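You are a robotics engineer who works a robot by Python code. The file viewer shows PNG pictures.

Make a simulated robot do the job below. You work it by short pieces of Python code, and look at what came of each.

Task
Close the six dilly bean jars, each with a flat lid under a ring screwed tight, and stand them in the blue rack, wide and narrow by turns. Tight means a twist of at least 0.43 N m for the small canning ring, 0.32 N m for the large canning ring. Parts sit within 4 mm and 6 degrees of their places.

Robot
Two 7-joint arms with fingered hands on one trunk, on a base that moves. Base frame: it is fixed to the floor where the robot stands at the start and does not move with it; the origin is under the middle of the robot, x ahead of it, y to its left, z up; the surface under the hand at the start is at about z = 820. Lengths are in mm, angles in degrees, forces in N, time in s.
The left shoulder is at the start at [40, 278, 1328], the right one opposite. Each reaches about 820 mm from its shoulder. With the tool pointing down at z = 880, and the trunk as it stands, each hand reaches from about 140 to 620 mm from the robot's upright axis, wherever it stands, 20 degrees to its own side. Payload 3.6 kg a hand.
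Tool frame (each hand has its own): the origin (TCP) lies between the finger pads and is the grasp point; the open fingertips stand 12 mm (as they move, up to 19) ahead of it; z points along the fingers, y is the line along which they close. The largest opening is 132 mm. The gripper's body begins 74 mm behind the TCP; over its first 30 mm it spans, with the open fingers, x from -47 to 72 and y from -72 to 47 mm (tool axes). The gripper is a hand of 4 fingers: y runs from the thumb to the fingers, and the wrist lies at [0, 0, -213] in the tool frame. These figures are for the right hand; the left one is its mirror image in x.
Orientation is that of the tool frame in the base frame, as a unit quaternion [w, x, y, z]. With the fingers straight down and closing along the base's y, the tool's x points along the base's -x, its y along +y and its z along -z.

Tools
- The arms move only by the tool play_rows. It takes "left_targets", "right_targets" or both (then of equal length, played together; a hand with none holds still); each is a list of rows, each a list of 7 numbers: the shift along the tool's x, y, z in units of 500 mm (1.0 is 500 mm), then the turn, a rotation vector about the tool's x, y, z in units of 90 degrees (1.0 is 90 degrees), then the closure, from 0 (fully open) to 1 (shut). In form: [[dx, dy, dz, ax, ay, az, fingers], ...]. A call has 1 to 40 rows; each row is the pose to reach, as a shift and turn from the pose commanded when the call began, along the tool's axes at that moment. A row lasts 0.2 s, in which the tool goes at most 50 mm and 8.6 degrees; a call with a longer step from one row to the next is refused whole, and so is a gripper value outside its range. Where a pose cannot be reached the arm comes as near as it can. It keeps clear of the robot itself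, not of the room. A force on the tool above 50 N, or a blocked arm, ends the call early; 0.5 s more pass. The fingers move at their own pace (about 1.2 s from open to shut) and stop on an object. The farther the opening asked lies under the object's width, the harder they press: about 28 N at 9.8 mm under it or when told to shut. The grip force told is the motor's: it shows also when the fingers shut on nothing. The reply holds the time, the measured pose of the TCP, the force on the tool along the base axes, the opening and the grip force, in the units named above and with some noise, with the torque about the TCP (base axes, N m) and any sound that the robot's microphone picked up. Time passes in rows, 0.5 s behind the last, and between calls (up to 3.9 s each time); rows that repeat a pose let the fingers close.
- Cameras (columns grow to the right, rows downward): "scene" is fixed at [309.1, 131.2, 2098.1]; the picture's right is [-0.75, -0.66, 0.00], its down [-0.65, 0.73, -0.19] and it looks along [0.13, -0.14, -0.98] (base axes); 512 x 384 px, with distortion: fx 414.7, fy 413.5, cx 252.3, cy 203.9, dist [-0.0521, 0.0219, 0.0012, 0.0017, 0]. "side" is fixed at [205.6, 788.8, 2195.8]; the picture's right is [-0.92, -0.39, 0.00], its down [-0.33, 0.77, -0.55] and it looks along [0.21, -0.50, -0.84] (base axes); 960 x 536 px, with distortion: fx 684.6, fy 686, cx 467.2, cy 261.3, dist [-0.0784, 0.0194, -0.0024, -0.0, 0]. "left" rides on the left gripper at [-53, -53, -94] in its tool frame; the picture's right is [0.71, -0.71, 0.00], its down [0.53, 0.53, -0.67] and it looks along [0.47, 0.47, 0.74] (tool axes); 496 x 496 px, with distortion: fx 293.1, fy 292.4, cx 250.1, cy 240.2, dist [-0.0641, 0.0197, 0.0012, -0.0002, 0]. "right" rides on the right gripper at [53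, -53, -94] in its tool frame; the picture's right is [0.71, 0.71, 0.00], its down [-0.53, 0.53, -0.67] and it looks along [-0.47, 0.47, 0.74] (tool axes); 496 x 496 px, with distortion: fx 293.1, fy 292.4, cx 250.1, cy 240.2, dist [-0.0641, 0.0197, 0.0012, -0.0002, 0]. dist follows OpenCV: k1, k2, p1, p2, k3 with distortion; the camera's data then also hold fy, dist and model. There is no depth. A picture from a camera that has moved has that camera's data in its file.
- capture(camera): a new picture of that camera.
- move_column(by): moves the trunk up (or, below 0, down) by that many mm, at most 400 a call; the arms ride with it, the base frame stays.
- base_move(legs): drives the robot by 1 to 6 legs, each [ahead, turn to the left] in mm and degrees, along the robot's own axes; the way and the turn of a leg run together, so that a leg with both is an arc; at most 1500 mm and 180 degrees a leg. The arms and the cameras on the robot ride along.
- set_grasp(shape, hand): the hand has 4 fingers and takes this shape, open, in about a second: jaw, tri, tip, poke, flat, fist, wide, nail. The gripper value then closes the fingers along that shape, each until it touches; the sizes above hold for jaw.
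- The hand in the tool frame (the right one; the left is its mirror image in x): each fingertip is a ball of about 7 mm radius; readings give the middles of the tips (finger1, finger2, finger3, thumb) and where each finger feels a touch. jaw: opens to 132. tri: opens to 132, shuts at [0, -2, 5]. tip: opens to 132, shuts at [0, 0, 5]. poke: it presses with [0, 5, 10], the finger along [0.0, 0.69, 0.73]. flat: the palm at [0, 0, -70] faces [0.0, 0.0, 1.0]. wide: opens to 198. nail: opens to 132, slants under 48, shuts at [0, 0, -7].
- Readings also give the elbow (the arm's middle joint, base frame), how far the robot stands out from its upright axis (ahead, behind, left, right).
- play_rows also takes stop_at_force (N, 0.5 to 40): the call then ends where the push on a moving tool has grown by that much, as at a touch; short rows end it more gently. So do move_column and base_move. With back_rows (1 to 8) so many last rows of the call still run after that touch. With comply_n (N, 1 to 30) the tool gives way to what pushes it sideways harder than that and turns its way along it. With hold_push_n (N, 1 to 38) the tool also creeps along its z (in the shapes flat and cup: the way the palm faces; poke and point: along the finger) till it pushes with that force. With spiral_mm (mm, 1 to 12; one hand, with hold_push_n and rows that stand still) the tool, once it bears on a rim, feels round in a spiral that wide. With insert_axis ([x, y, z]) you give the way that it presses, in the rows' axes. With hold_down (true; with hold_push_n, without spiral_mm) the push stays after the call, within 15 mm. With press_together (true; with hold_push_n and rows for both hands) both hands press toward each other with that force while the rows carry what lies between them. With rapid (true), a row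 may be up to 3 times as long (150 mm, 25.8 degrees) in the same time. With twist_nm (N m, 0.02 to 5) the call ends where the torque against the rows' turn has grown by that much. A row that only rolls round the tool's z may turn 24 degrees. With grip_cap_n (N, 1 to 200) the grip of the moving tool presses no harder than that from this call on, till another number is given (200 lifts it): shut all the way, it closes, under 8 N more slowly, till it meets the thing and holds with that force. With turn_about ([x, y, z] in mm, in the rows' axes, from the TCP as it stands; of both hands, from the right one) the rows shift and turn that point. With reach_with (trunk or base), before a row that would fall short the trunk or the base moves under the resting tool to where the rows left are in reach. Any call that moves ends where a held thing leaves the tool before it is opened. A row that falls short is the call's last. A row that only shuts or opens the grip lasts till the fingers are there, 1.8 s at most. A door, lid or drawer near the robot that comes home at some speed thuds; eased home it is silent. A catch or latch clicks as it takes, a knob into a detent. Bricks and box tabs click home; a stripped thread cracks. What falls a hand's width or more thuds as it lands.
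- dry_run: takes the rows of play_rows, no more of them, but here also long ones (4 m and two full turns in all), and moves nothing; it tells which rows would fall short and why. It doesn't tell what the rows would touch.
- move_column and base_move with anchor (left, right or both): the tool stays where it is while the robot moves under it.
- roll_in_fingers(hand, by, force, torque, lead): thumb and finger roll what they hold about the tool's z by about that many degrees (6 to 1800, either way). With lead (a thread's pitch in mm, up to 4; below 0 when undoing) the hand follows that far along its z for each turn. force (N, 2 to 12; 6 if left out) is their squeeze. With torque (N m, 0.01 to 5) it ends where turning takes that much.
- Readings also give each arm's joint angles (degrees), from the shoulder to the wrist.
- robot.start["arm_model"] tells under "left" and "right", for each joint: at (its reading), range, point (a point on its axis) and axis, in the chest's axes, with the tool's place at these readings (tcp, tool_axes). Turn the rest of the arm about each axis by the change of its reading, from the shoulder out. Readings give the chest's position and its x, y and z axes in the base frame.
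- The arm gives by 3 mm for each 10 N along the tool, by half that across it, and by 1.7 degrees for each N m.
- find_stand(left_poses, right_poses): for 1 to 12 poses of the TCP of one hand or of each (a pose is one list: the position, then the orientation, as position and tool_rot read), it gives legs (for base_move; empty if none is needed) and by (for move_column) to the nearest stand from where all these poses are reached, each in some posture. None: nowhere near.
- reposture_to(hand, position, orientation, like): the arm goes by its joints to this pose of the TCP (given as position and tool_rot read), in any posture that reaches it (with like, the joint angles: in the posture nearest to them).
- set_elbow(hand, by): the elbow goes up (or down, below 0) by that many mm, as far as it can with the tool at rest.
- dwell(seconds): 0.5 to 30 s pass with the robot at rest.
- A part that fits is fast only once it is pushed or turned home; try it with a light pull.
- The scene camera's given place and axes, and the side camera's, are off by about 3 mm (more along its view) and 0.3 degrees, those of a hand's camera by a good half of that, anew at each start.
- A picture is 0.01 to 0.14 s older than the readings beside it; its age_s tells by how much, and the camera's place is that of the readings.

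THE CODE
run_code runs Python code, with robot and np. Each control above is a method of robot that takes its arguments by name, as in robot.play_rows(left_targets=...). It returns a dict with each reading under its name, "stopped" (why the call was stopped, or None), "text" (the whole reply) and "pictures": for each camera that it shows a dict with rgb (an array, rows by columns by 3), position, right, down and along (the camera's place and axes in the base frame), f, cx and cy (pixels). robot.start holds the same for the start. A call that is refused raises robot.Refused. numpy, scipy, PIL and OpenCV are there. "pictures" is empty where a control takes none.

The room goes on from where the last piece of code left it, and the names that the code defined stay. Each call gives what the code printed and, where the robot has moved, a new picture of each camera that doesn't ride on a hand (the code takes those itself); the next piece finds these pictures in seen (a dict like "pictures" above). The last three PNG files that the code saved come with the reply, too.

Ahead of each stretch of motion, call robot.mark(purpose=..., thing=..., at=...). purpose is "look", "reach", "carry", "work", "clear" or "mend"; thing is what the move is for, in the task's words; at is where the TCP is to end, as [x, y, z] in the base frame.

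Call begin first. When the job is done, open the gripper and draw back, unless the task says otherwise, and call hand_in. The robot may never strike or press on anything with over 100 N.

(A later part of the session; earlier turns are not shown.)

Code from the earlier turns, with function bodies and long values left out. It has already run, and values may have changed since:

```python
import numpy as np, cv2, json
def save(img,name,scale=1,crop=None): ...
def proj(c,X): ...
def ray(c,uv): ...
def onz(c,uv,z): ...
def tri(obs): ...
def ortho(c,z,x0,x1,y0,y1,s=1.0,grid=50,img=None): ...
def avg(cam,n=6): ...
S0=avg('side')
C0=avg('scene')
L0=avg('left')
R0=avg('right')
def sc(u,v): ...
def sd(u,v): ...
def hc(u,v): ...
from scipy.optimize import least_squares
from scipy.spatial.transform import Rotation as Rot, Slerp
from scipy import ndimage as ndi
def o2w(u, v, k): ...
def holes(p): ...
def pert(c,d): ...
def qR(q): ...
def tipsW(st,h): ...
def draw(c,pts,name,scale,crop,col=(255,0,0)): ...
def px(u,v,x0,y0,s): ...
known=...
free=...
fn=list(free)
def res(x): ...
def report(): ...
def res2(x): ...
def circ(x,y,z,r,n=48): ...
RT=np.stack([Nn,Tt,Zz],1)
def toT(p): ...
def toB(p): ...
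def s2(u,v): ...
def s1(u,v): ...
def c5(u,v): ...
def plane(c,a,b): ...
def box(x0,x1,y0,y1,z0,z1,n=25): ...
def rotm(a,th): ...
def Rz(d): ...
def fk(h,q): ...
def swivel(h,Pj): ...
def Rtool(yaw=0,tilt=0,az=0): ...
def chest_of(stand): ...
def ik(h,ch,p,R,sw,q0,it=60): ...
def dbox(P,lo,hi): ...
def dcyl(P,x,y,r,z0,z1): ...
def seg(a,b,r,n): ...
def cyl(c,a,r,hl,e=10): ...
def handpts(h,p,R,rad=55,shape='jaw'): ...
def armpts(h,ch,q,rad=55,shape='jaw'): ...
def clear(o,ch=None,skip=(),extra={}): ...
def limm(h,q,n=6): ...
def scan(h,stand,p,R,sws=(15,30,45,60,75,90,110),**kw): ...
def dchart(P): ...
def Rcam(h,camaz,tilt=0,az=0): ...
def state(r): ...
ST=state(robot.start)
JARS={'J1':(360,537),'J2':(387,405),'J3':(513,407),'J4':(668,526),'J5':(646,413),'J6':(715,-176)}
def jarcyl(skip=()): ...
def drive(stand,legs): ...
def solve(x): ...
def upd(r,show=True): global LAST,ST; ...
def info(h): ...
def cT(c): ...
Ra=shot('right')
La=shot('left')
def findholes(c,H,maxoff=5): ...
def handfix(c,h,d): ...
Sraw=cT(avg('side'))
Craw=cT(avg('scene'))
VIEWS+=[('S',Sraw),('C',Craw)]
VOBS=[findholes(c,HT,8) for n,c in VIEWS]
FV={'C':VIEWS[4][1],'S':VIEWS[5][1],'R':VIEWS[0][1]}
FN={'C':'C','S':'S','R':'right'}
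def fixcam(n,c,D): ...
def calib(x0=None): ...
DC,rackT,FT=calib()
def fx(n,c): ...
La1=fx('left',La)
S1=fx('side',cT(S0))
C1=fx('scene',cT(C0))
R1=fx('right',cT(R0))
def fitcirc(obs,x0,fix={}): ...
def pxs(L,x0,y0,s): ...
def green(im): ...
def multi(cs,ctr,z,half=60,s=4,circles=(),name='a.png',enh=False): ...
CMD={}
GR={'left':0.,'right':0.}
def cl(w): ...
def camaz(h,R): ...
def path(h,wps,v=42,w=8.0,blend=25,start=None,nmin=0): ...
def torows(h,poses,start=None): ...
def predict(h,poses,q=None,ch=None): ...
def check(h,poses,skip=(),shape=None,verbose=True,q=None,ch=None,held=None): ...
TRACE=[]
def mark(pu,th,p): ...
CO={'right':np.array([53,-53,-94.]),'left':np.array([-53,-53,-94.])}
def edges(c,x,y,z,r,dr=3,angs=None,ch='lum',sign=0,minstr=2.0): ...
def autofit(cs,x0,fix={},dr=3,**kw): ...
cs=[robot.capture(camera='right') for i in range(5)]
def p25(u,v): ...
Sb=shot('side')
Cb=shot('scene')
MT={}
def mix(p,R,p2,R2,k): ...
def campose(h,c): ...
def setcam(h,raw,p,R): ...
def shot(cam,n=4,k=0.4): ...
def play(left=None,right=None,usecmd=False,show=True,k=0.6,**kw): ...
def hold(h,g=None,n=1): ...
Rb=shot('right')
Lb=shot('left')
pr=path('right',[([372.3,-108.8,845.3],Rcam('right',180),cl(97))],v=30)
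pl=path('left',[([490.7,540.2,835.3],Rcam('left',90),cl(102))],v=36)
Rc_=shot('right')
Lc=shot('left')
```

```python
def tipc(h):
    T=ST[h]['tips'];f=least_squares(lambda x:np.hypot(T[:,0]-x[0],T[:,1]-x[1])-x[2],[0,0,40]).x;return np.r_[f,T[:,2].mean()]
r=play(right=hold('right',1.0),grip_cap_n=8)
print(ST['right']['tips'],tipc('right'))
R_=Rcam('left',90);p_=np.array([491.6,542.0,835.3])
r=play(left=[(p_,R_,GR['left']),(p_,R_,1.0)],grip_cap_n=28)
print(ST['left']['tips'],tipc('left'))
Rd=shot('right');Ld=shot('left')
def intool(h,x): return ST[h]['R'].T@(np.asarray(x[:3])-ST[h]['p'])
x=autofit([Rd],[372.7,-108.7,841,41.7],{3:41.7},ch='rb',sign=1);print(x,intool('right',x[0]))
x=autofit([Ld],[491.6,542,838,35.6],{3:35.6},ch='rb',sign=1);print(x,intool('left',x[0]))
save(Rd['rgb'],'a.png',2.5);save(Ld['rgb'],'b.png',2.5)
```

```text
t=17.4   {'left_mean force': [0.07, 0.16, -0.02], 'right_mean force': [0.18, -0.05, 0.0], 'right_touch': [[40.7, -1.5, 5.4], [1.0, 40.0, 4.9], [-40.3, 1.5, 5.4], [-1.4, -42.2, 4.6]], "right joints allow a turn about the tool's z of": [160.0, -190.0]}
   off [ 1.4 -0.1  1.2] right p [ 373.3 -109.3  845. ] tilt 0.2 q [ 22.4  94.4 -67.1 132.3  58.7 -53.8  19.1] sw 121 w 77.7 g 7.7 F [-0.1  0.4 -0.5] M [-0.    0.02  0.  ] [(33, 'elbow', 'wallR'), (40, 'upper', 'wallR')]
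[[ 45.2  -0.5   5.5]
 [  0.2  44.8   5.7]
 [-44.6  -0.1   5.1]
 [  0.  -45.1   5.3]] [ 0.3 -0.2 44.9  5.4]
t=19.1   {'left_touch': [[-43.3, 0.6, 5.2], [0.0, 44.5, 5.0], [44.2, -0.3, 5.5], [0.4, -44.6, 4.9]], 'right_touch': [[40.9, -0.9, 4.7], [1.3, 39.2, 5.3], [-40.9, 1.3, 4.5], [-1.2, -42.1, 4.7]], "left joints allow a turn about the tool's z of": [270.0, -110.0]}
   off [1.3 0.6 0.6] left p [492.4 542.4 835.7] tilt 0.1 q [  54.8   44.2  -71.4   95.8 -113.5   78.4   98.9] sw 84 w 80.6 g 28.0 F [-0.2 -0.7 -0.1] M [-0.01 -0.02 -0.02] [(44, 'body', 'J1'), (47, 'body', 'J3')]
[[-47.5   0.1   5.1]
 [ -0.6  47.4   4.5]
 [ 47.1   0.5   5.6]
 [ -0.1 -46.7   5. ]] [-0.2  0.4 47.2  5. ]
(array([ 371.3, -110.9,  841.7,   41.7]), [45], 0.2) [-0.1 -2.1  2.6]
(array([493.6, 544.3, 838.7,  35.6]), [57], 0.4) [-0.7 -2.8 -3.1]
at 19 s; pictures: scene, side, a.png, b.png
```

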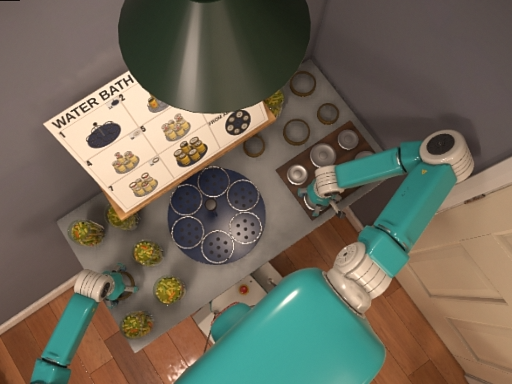

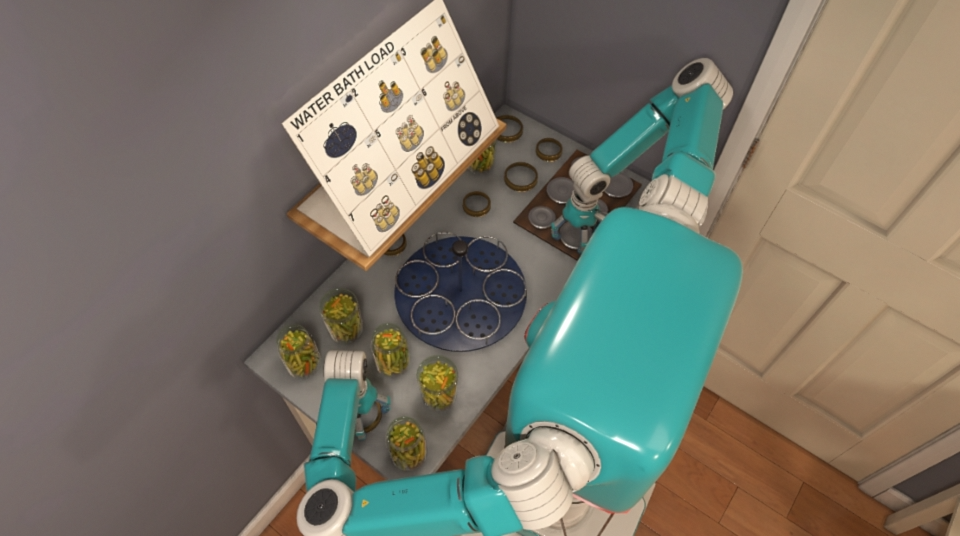

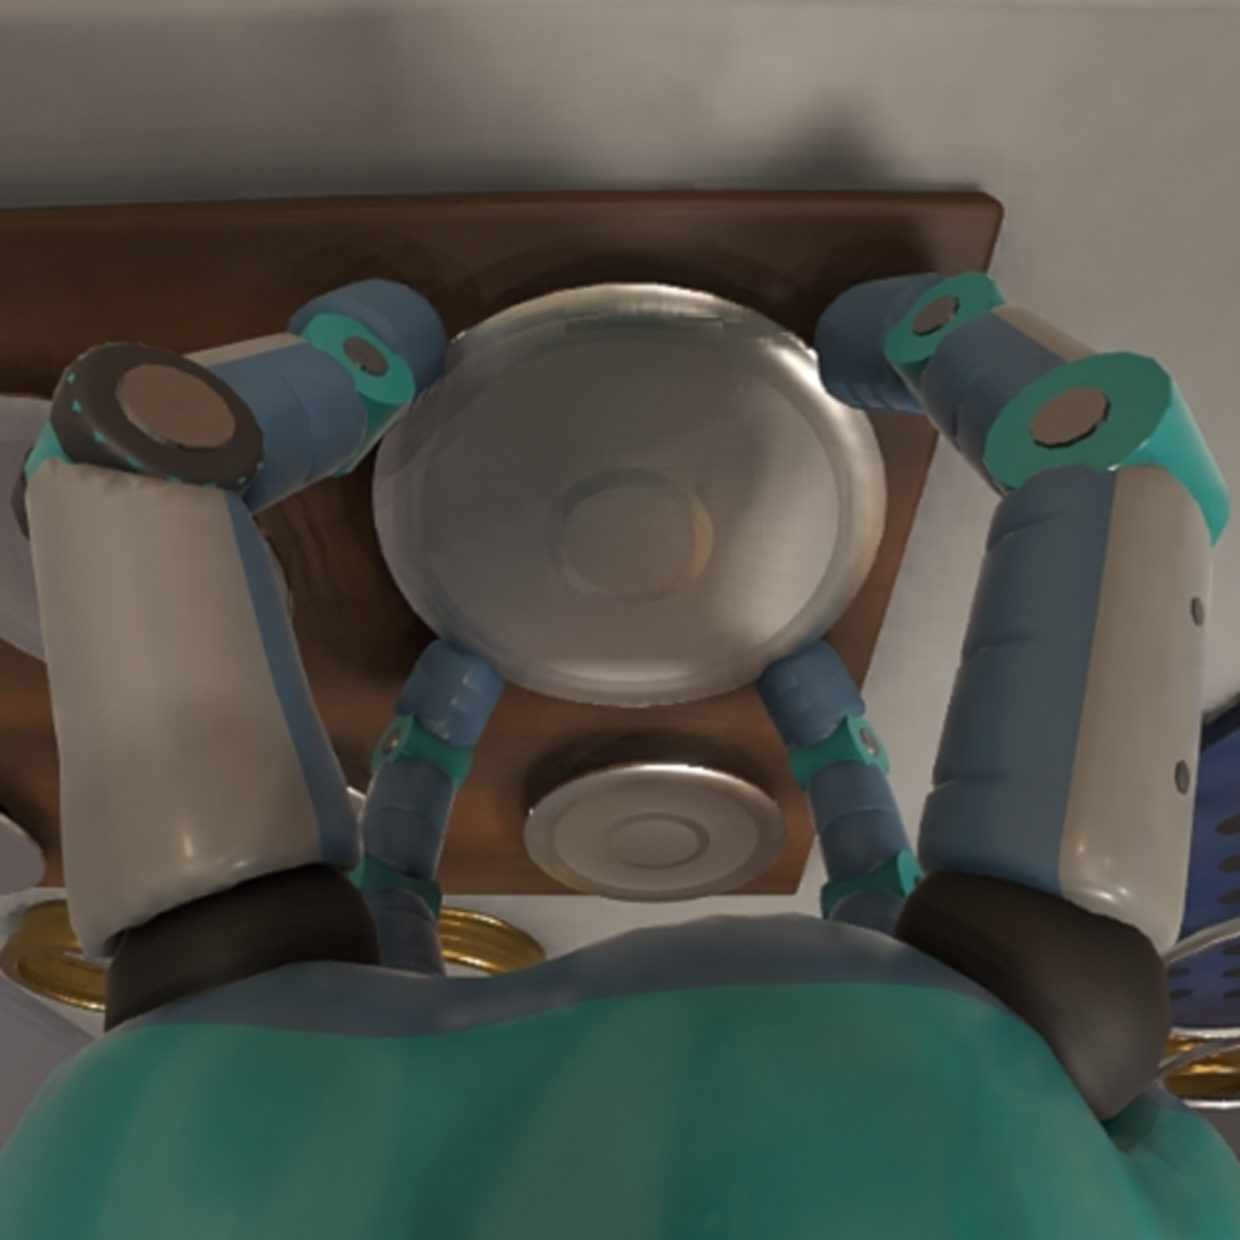

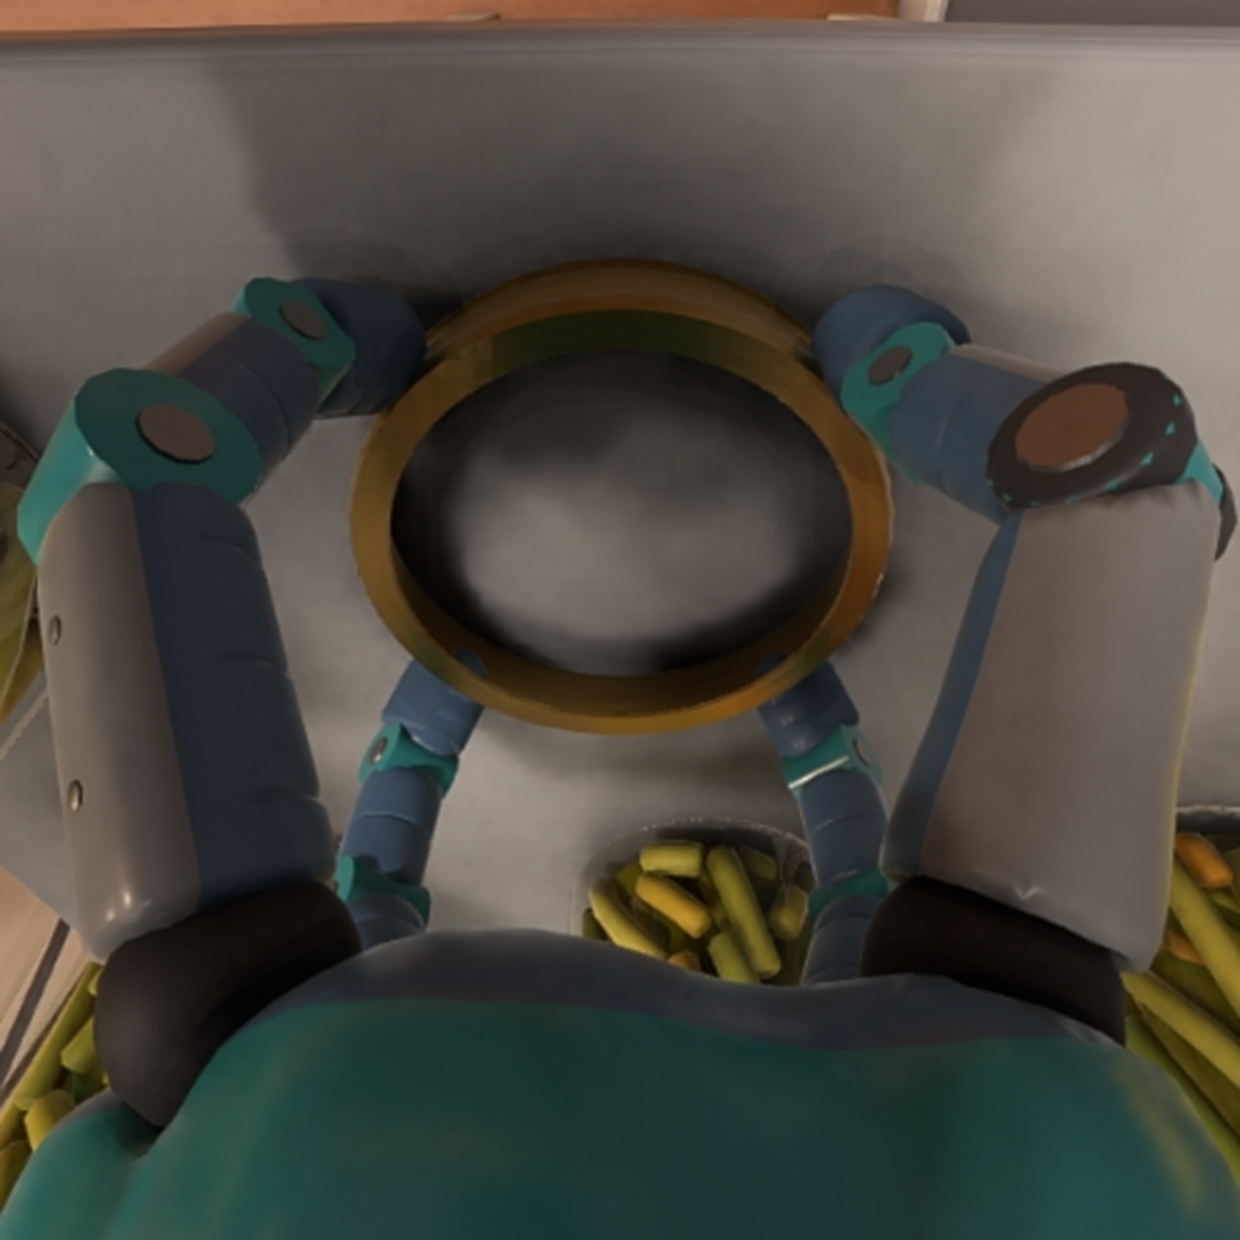

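```python
def ed(c,x,**kw): return edges(c,*x,dr=1.8,**kw)
CIR=[] # (object key, hand, raw camera, edge pixels)
for c in(Rb,Rc_): CIR.append(('lid','right',c['raw'],ed(c,autofit([c],[372.3,-108.3,841,41.7],{2:841},ch='rb',sign=1)[0],ch='rb',sign=1)))
CIR.append(('lid','right',cT(R0),ed(R1,[372.6,-108.6,841,41.7],ch='rb',sign=1)))
for c in(Lb,Lc): CIR.append(('ring','left',c['raw'],ed(c,autofit([c],[492,543,838,35.6],{2:838},ch='rb',sign=1)[0],ch='rb',sign=1)))
def toolcam(h,c): return setcam(h,c,np.zeros(3),np.eye(3))
HELD=[('lid','right',toolcam('right',Rd),ed(Rd,[371.3,-110.9,841.7,41.7],ch='rb',sign=1),np.array([.15,-.1])),('ring','left',toolcam('left',Ld),ed(Ld,[493.6,544.3,838.7,35.6],ch='rb',sign=1),np.array([-.1,.2]))]
print([len(c[3]) for c in CIR+HELD])
def calib2():
    names=['C','S','right','left'];nf=3*len(fn);nv=len(VIEWS);nc=len(CIR)
    def un(x): return {n:x[6*i:6*i+6] for i,n in enumerate(names)},x[24:30],x[30:30+nf].reshape(-1,3),x[30+nf:30+nf+6*(nv+nc)].reshape(-1,6),{'lid':x[-10:-6],'ring':x[-6:-2]},x[-2:]
    def rs(x):
        D,rk,X,E,O,hz=un(x);H=holes(rk);r=[]
        for n in names: r+=list(D[n][:3]/(3 if len(n)==1 else 1.5))+list(D[n][3:]/(.3 if len(n)==1 else .16))
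        for e in E: r+=list(e[:3]/1.0)+list(e[3:]/.12)
        for (n,c),ob,e in zip(VIEWS,VOBS,E):
            c=fixcam(n,c,D)
            if len(n)>1: c=pert(c,e)
            if ob: r+=list(((proj(c,H[[i for i,_ in ob]])-np.array([u for _,u in ob]))/.25).ravel())
        cv={k:fixcam(FN[k],FV[k],D) for k in FV};cv['R']=pert(cv['R'],E[0])
        for n,W,uv in known: r+=list((proj(cv[n],toT(W))[0]-uv)/.8)
        for k,Xk in zip(fn,X):
            for n,uv in free[k]: r+=list((proj(cv[n],Xk)[0]-uv)/.5)
        for j,((k,h,c,uv),e) in enumerate(zip(CIR,E[nv:])):
            c=pert(fixcam(h,c,D),E[0] if j==2 else e);W=onz(c,uv,O[k][2]);r+=list((np.hypot(W[:,0]-O[k][0],W[:,1]-O[k][1])-O[k][3])/(.0045*np.linalg.norm(W-c['position'],axis=1)))
        for (k,h,c,uv,ctr),z in zip(HELD,hz):
            W=onz(fixcam(h,c,D),uv,z);r+=list((np.hypot(W[:,0]-ctr[0],W[:,1]-ctr[1])-O[k][3])/.5)
        X=dict(zip(fn,X))
        return np.r_[r,(X['boardFL'][2]-X['boardBL'][2])/1,(X['boardFL'][2]-X['boardBR'][2])/1,(X['L1'][2]-X['S1'][2])/1,(X['S2'][2]-X['S1'][2])/.3,(O['lid'][:3]-X['L1'])/[.5,.5,1.5],(O['lid'][2]+hz[0]-845.3)/1,(O['ring'][2]+hz[1]-835.6)/1]
    x0=np.r_[np.zeros(24),rackT,np.array([FT[k] for k in fn]).ravel(),np.zeros(6*(nv+nc)),372.5,-108.5,841,41.7,492,542,838,35.6,4,-3]
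    s=least_squares(rs,x0,loss='soft_l1',max_nfev=20);D,rk,X,E,O,hz=un(s.x)
    print({k:np.array2string(v,precision=2) for k,v in D.items()},np.array2string(rk,precision=2),O,hz,'rms %.2f'%np.sqrt(np.mean(s.fun**2)));print(E[:,:3])
    return D,rk,dict(zip(fn,X))
DC,rackT,FT=calib2();HT=holes(rackT);print(FT)
Ra1=fx('right',Ra);La1=fx('left',La);Sa1=fx('side',Sraw);Ca1=fx('scene',Craw);S1=fx('side',cT(S0));C1=fx('scene',cT(C0));R1=fx('right',cT(R0));L1=fx('left',cT(L0))
o=[(La1,pxs([(1356,850),(1250,1058),(1100,1107),(990,1090),(915,1040),(1310,725),(1335,950)],135,0,6)),(Ra1,pxs([(1170,655),(1050,630),(990,560),(1300,612)],170,185,7)),(Sa1,pxs([(583,1052),(462,1160),(710,1170),(495,1090),(678,1092)],340,180,6))]
print('J2',*fitcirc(o,[387,405,950,41]))
```

```text
[60, 59, 47, 60, 58, 45, 57]
{'C': '[-1.07 -0.45 -3.95  0.   -0.01  0.03]', 'S': '[-0.18 -2.04  0.37 -0.2   0.1  -0.09]', 'right': '[-0.39  1.08  1.31  0.09 -0.02 -0.02]', 'left': '[ 0.07  1.49  1.57  0.1   0.18 -0.02]'} [504.91 179.08  30.16 100.78  25.94 829.54] {'lid': array([ 372.6, -106.8,  841. ,   41.9]), 'ring': array([490.3, 540.6, 838.5,  35.6])} [ 3.2 -3.4] rms 0.47
[[ 0.8  0.2 -0.1]
 [ 0.3 -0.8 -0.1]
 [ 0.2 -0.3 -0. ]
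 [ 0.2 -0.5  0.1]
 [-0.   0.   0. ]
 [-0.   0.   0. ]
 [-0.  -0.   0. ]
 [ 0.  -0.  -0. ]
 [-0.6  0.   0.5]
 [-0.5 -0.2  0.4]
 [ 0.  -0.  -0. ]
 [-0.4  0.2  1.3]
 [ 0.3 -0.2 -0.3]]
{'shelfFL': array([ 570.6,  380.2, 1113.7]), 'shelfFR': array([ 571.9,  -73.7, 1120.2]), 'chartTL': array([ 728.2,  362. , 1384.4]), 'chartBL': array([ 578.1,  361.4, 1127.5]), 'tabBL': array([778.8, 607.7, 814. ]), 'boardFL': array([323. , -58.1, 826.7]), 'boardBL': array([521.5, -57.2, 826.9]), 'boardBR': array([ 522.1, -356.6,  826.8]), 'L1': array([ 372.6, -107. ,  841.7]), 'S1': array([ 467.8, -103.1,  841.8]), 'S2': array([ 377.7, -203.2,  841.8]), 'estop': array([182.7,  -6.9, 245.1]), 'strutFL': array([152.1, 148.2, 250.1])}
J2 [385.5 410.9 936.4  41.2] [-0.4  0.4 -1.  -0.2  1.4  0.6 -0.5  1.2 -0.2 -0.9 -0.3  0.6 -0.8  0.6 -0.1  0.2]
at 19 s; pictures: none, as the robot has not moved
```

```python
JARS['J2']=(385.5,410.9);p=ST['right']['p'];q=ST['left']['p']
mark('carry','large flat lid',[385.5,410.9,990])
pr=path('right',[(p+[0,0,45],None,None),([420,-50,950],None,None),([415,70,995],Rcam('right',-170),None),([398,200,1000],Rcam('right',-160),None),([388,380,1000],Rcam('right',-150),None),([385.5,410.9,988],Rcam('right',-150),None)],v=44)
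pl=path('left',[(q+[0,3,90],Rcam('left',100),None),([482,575,1000],Rcam('left',125),None)],v=30)
_=check('right',pr);_=check('left',pl)
r=play(left=pl,right=pr)
Re=shot('right');Le=shot('left')
save(Re['rgb'],'a.png',2.5);multi([Re],JARS['J2'],937,55,7,[(*JARS['J2'],41)],'b.png',True)
```

```text
right 16 rows; end q [ 79.9   4.  -69.4  92.   76.3 -96.1  33.8] sw 77 lim 3 err 0.000 [(15, ('fing', 'J2'), 15), (32, ('elbow', 'wallR'), 0), (40, ('upper', 'wallR'), 0), (44, ('fore0', 'wallR'), 0), (50, ('upper', 'shelf'), 11)]
left 8 rows; end q [ 62.9  56.9 -57.7 109.6 -97.8  94.1 134.8] sw 82 lim 21 err 0.000 [(45, ('body', 'J1'), 1), (46, ('body', 'J3'), 0), (58, ('fing', 'J1'), 2), (58, ('fing', 'J3'), 0), (81, ('body', 'J2'), 0)]
t=22.7   {'left_touch': [[-44.1, 0.0, 5.2], [0.0, 43.3, 4.6], [44.1, 0.4, 5.7], [-0.8, -44.1, 5.6]], 'right_touch': [[41.3, -1.2, 5.2], [-0.6, 40.5, 5.1], [-41.1, -0.7, 4.2], [-1.2, -40.7, 4.3]], "left joints allow a turn about the tool's z of": [300.0, -40.0], "right joints allow a turn about the tool's z of": [140.0, -200.0]}
   off [-0.7  1.5  1.5] left p [ 481.6  575.9 1000.9] tilt 0.2 q [ 63.1  57.8 -58.5 110.1 -97.4  92.9 134.8] sw 83 w 80.1 g 28.2 F [-0.3 -0.5 -1.2] M [ 0.    0.02 -0.01] [(49, 'fing', 'J1'), (85, 'fing', 'J3')]
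   off [-2.8 -0.5  0.3] right p [383.8 410.6 988.2] tilt 0.2 q [ 80.1   4.3 -70.   93.   76.5 -95.6  34.5] sw 77 w 77.6 g 8.0 F [-0.5  0.4 -0.6] M [-0.01 -0.03 -0.02] [(19, 'fing', 'J2'), (45, 'fing', 'J3')]
at 23 s; pictures: scene, side, a.png, b.png
```

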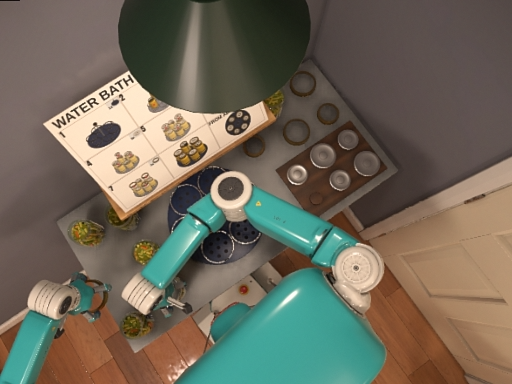

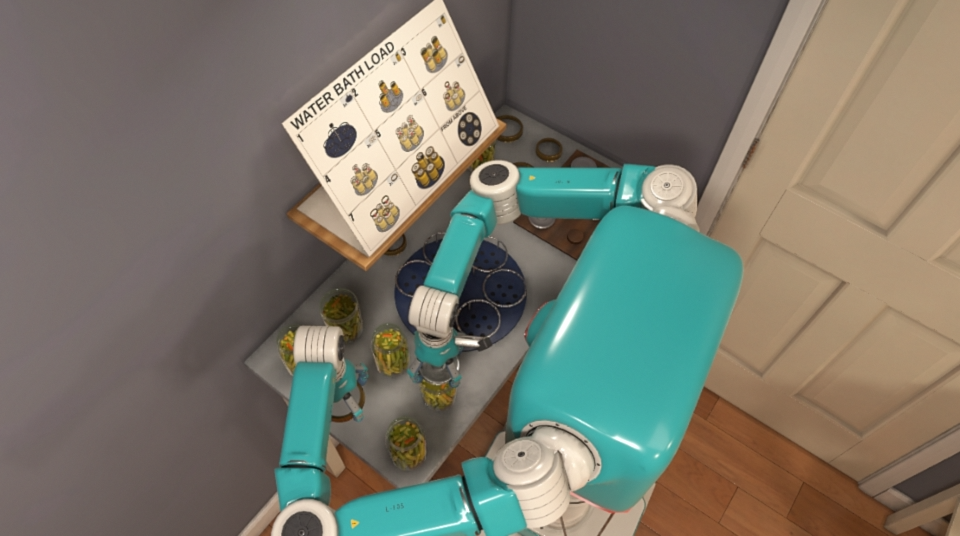

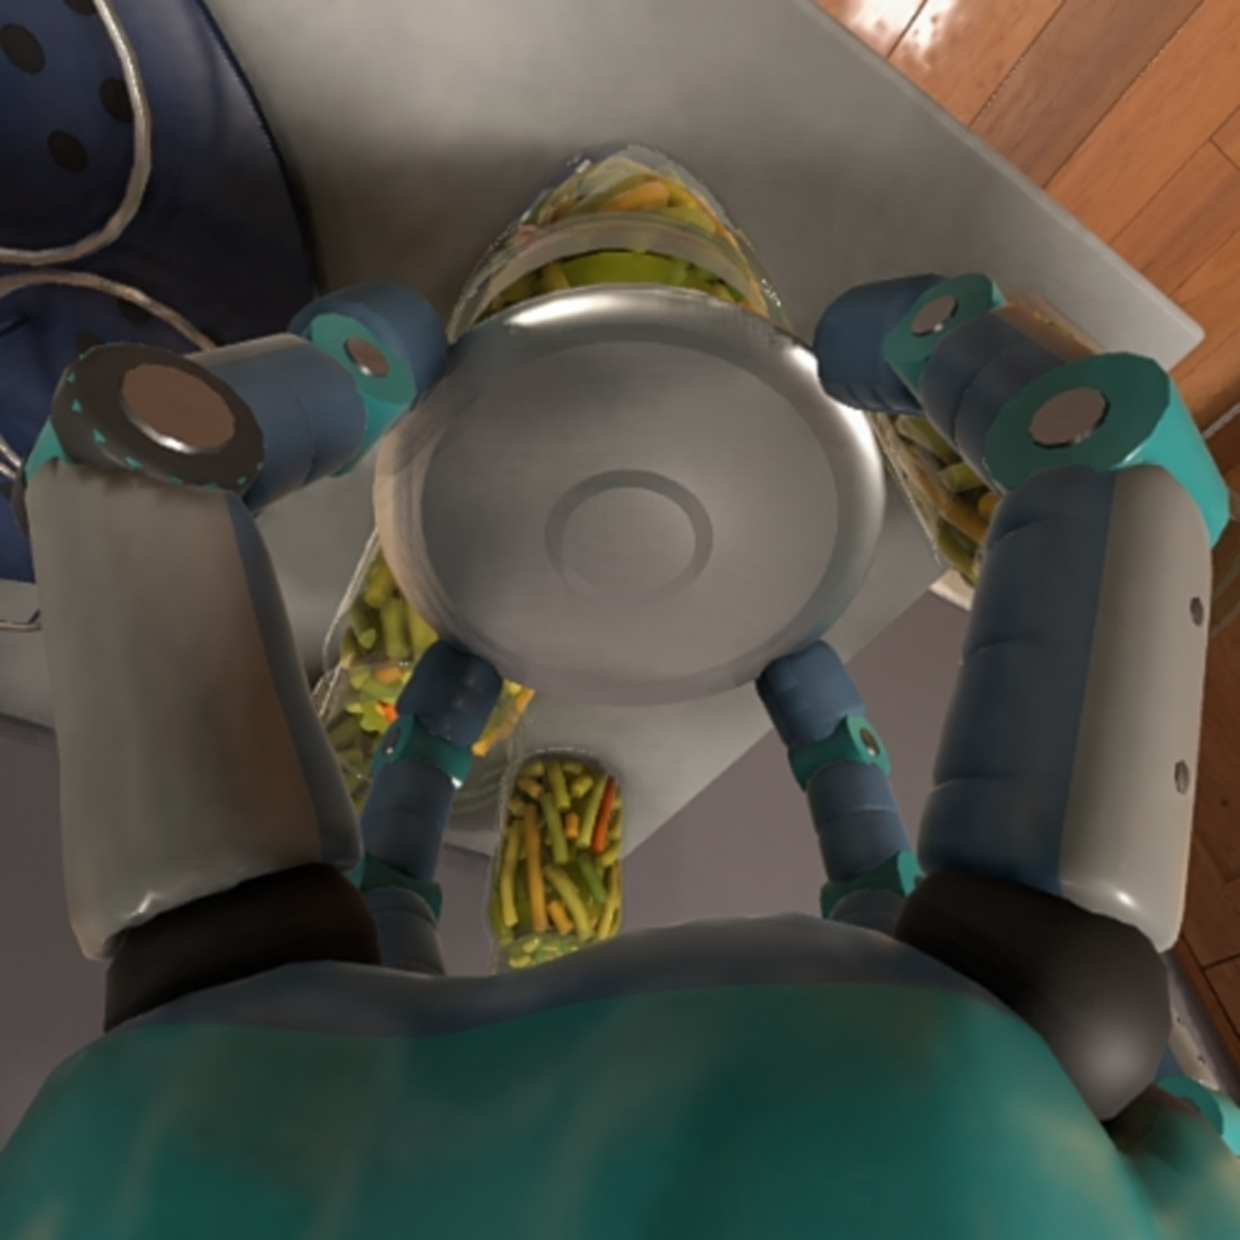

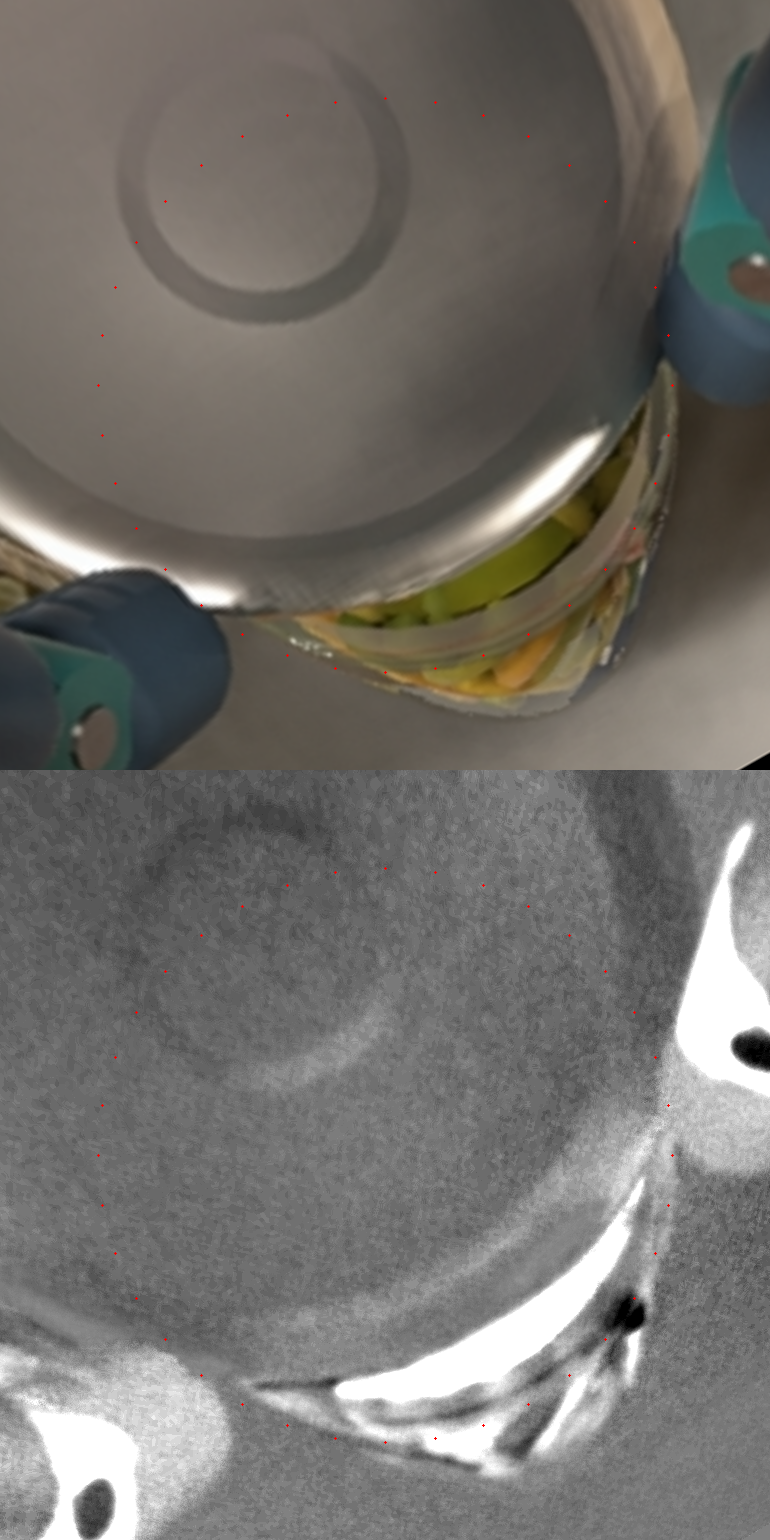

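```python
def polar(c,x,y,z,a0,a1,r0,r1,s=24,marks=()):
    aa=np.radians(np.linspace(a0,a1,900));rr=np.arange(r0,r1,1/s);A,Rr=np.meshgrid(aa,rr)
    uv=proj(c,np.stack([x+Rr.ravel()*np.cos(A.ravel()),y+Rr.ravel()*np.sin(A.ravel()),np.full(A.size,z)],1)).astype(np.float32)
    im=cv2.remap(c['rgb'],uv[:,0].reshape(A.shape),uv[:,1].reshape(A.shape),cv2.INTER_CUBIC)
    for r in np.arange(np.ceil(r0/2)*2,r1-.1,2):
        k=int((r-r0)*s);im[k,::12]=(255,0,0);cv2.putText(im,str(int(r)),(0,k),0,.45,(255,255,0),1)
    for a in np.arange(np.ceil(a0/30)*30,a1,30): cv2.putText(im,str(int(a)),(int((a-a0)/(a1-a0)*900),12),0,.45,(255,255,0),1)
    return im
save(np.vstack([polar(Re,*JARS['J2'],937,140,280,30,48),polar(fx('left',La),*JARS['J2'],937,-180,180,30,48)]),'a.png',1.4)
save(Le['rgb'],'b.png',2)
print(ST['right']['p'],ST['right']['pm'],campose('right',cT(robot.capture(camera='right')['pictures']['right']))[0])
```

```text
[383.4 409.8 988.7] [382.7 410.4 988.3] [382.7 408.6 989.4]
at 23 s; pictures: a.png, b.png
```

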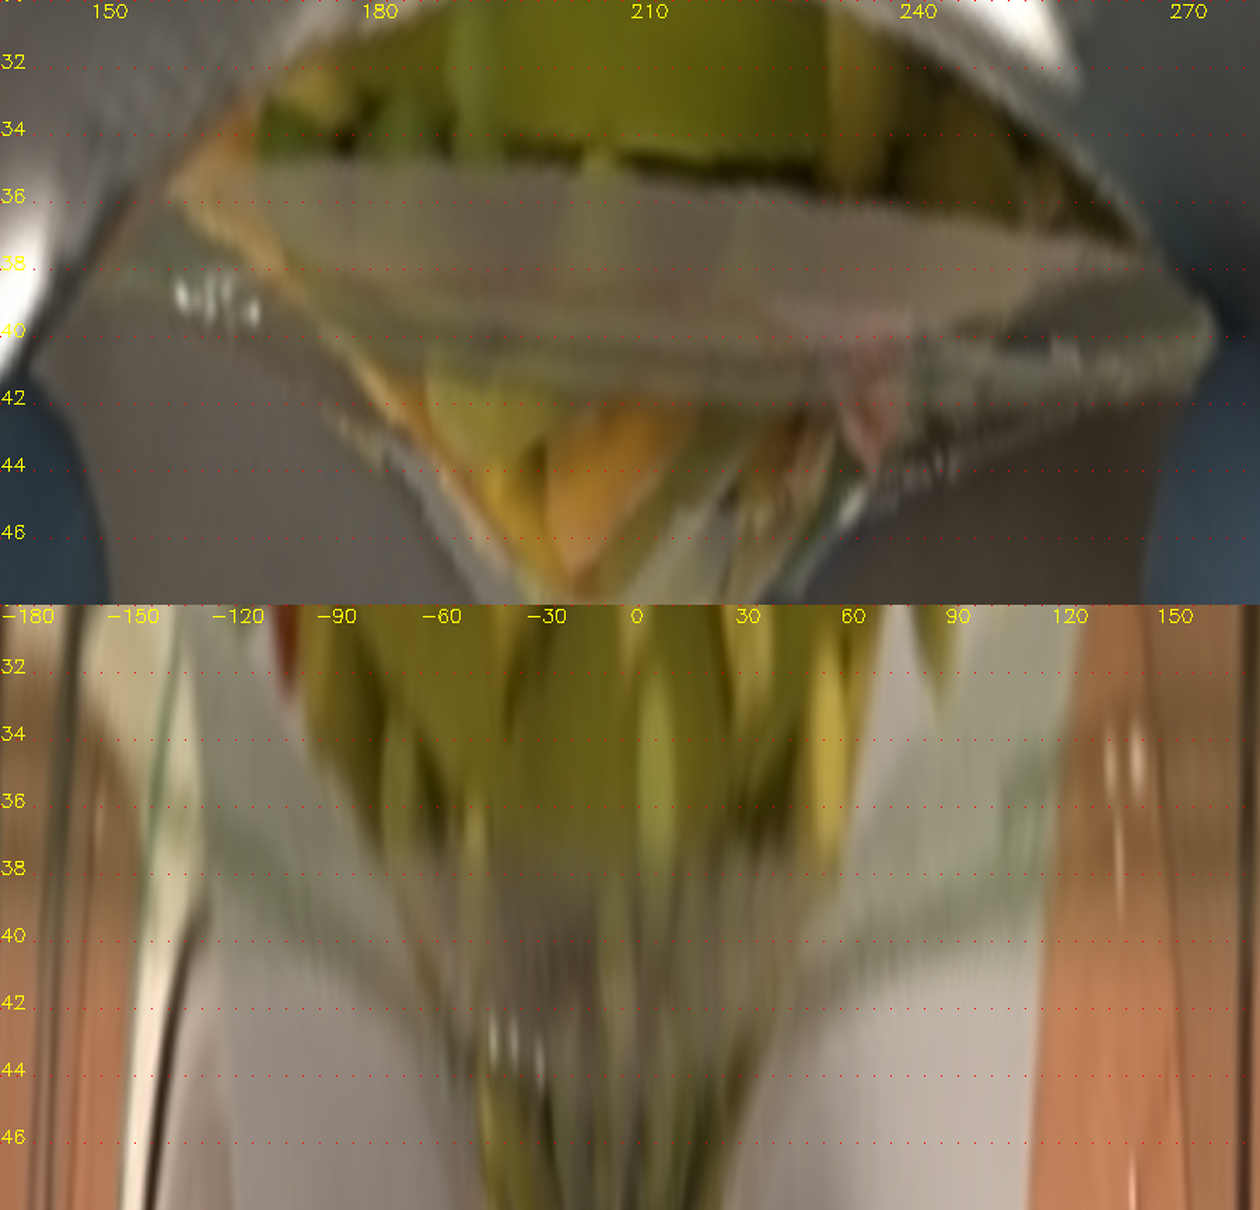

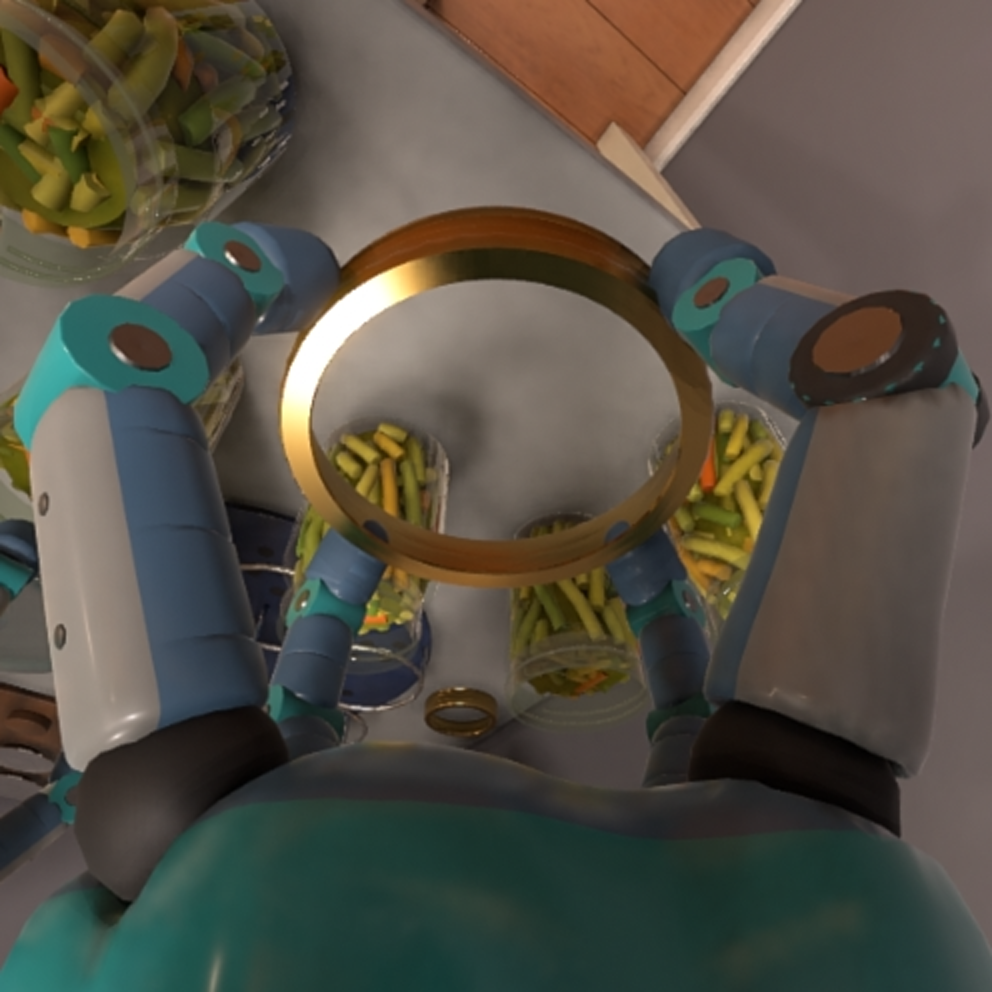

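```python
JARS['J2']=(387.7,410.5)
R_=Rcam('right',-150)
mark('carry','large flat lid',[*JARS['J2'],941])
r=play(right=path('right',[([*JARS['J2'],970],R_,None),([*JARS['J2'],947],R_,None)],v=20,blend=10))
Rf=shot('right')
save(Rf['rgb'],'a.png',5,(125,80,385,300));save(polar(Rf,*JARS['J2'],937,140,280,30,48),'b.png',1.4)
```

```text
t=24.0   {'left_touch': [[-43.2, 0.2, 4.5], [0.0, 44.3, 5.7], [44.1, 0.2, 4.4], [0.2, -44.0, 4.6]], 'right_touch': [[40.9, 0.0, 4.5], [0.1, 41.7, 4.8], [-41.5, 0.6, 4.9], [-1.0, -41.0, 4.8]], "right joints allow a turn about the tool's z of": [150.0, -200.0]}
   off [0.4 0.2 1.4] right p [387.9 410.6 947.8] tilt 0.2 q [ 76.6   3.4 -73.8  89.9  73.1 -92.1  32.1] sw 77 w 77.5 g 8.2 F [ 0.6 -0.4 -1.1] M [-0.01 -0.    0.04] [(-6, 'fing', 'J2'), (33, 'fing', 'J3')]
at 24 s; pictures: scene, side, a.png, b.png
```

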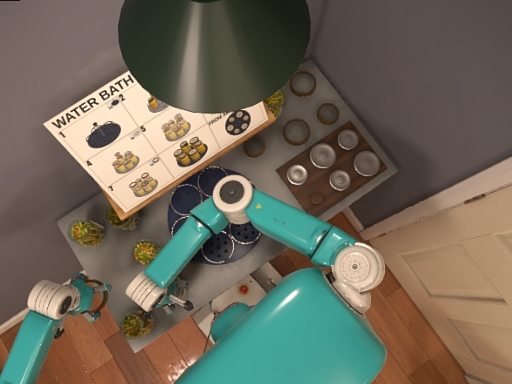

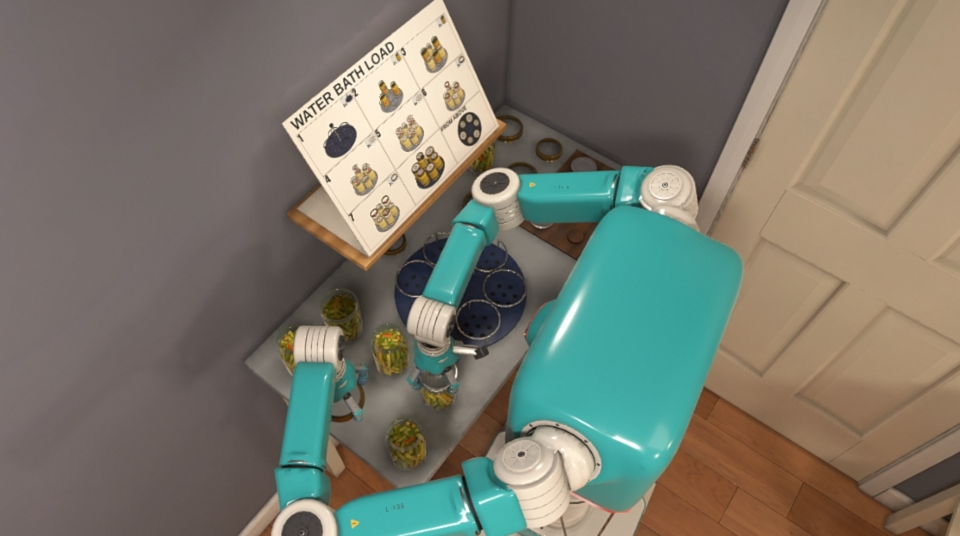

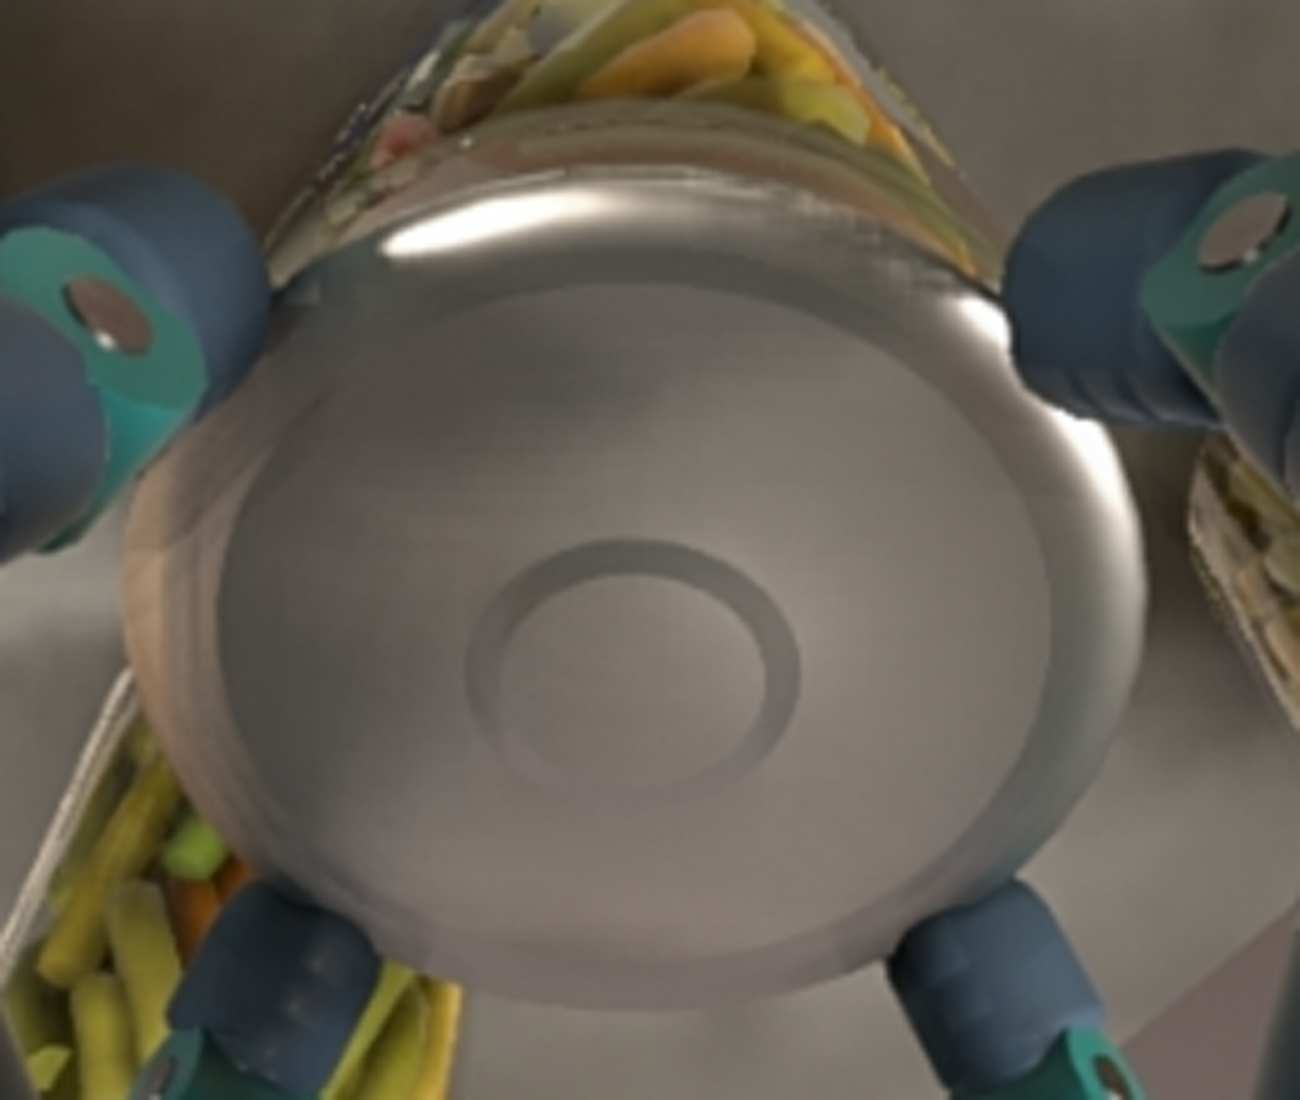

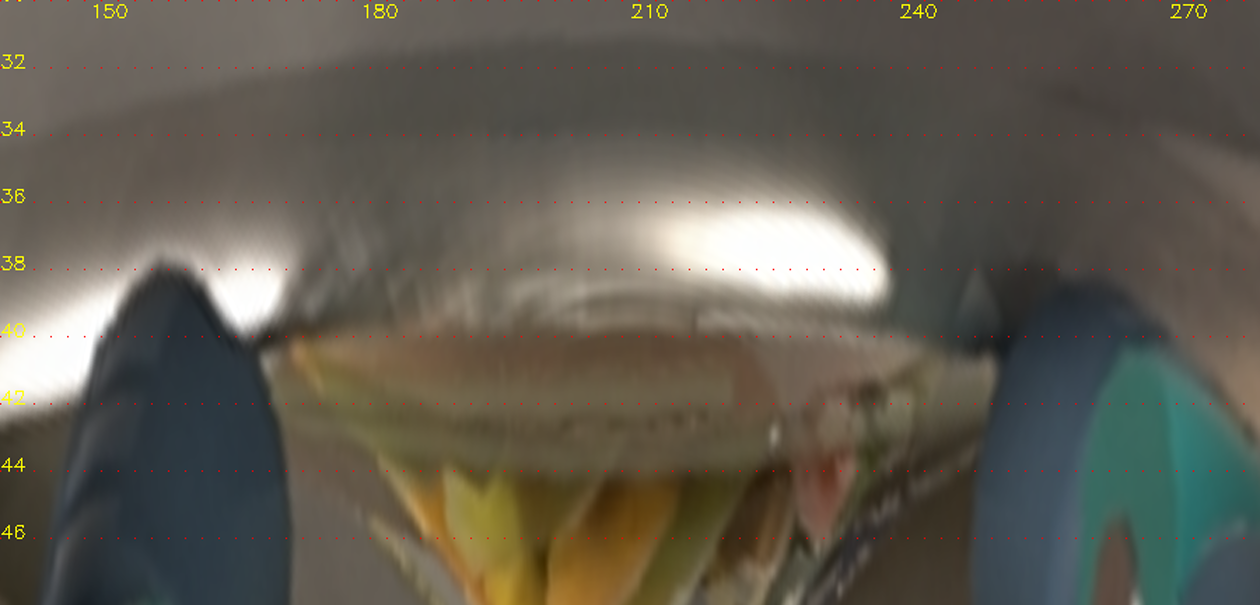

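```python
def down(h,z1,step=1.0,xy=None):
    p=ST[h]['p'].copy();R=ST[h]['R']
    if xy is not None:p[:2]=xy
    return [(np.r_[p[:2],z],R,GR[h]) for z in np.arange(p[2]-step,z1-1e-6,-step)]
r=play(right=down('right',938),stop_at_force=5)
Rg=shot('right');print(ST['right']['tips'])
save(Rg['rgb'],'a.png',5,(125,80,385,300))
```

```text
t=26.4 STOP: stopped in row 9 (right hand): the force on the tool changed by as much as was asked; the commanded pose now lies on the row's line, as far along as the tool got {'left_touch': [[-43.6, -0.1, 4.8], [0.9, 44.6, 4.9], [44.0, -0.2, 5.0], [0.4, -43.6, 5.6]], 'right_touch': [[39.9, 1.0, 5.1], [1.5, 38.8, 4.3], [-39.0, 0.2, 5.7], [-0.6, -40.4, 5.7]], "right joints allow a turn about the tool's z of": [150.0, -200.0], 'stopped in row 9 (right hand)': "the force on the tool changed by as much as was asked; the commanded pose now lies on the row's line, as far along as the tool got"}
   off [ 1.8 -0.2  2.7] right p [389.6 410.1 940.9] tilt 0.2 q [ 76.    3.1 -74.4  89.2  72.5 -91.4  31.6] sw 77 w 72.6 g 7.8 F [-0.6  0.   3.6] M [ 0.01  0.03 -0.01] [(-8, 'fing', 'J2'), (34, 'fing', 'J3')]
[[ 42.9  -0.1   5.2]
 [  0.8  43.2   5.4]
 [-42.4  -0.3   5.6]
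 [  0.1 -43.9   5.3]]
at 26 s; pictures: scene, side, a.png
```

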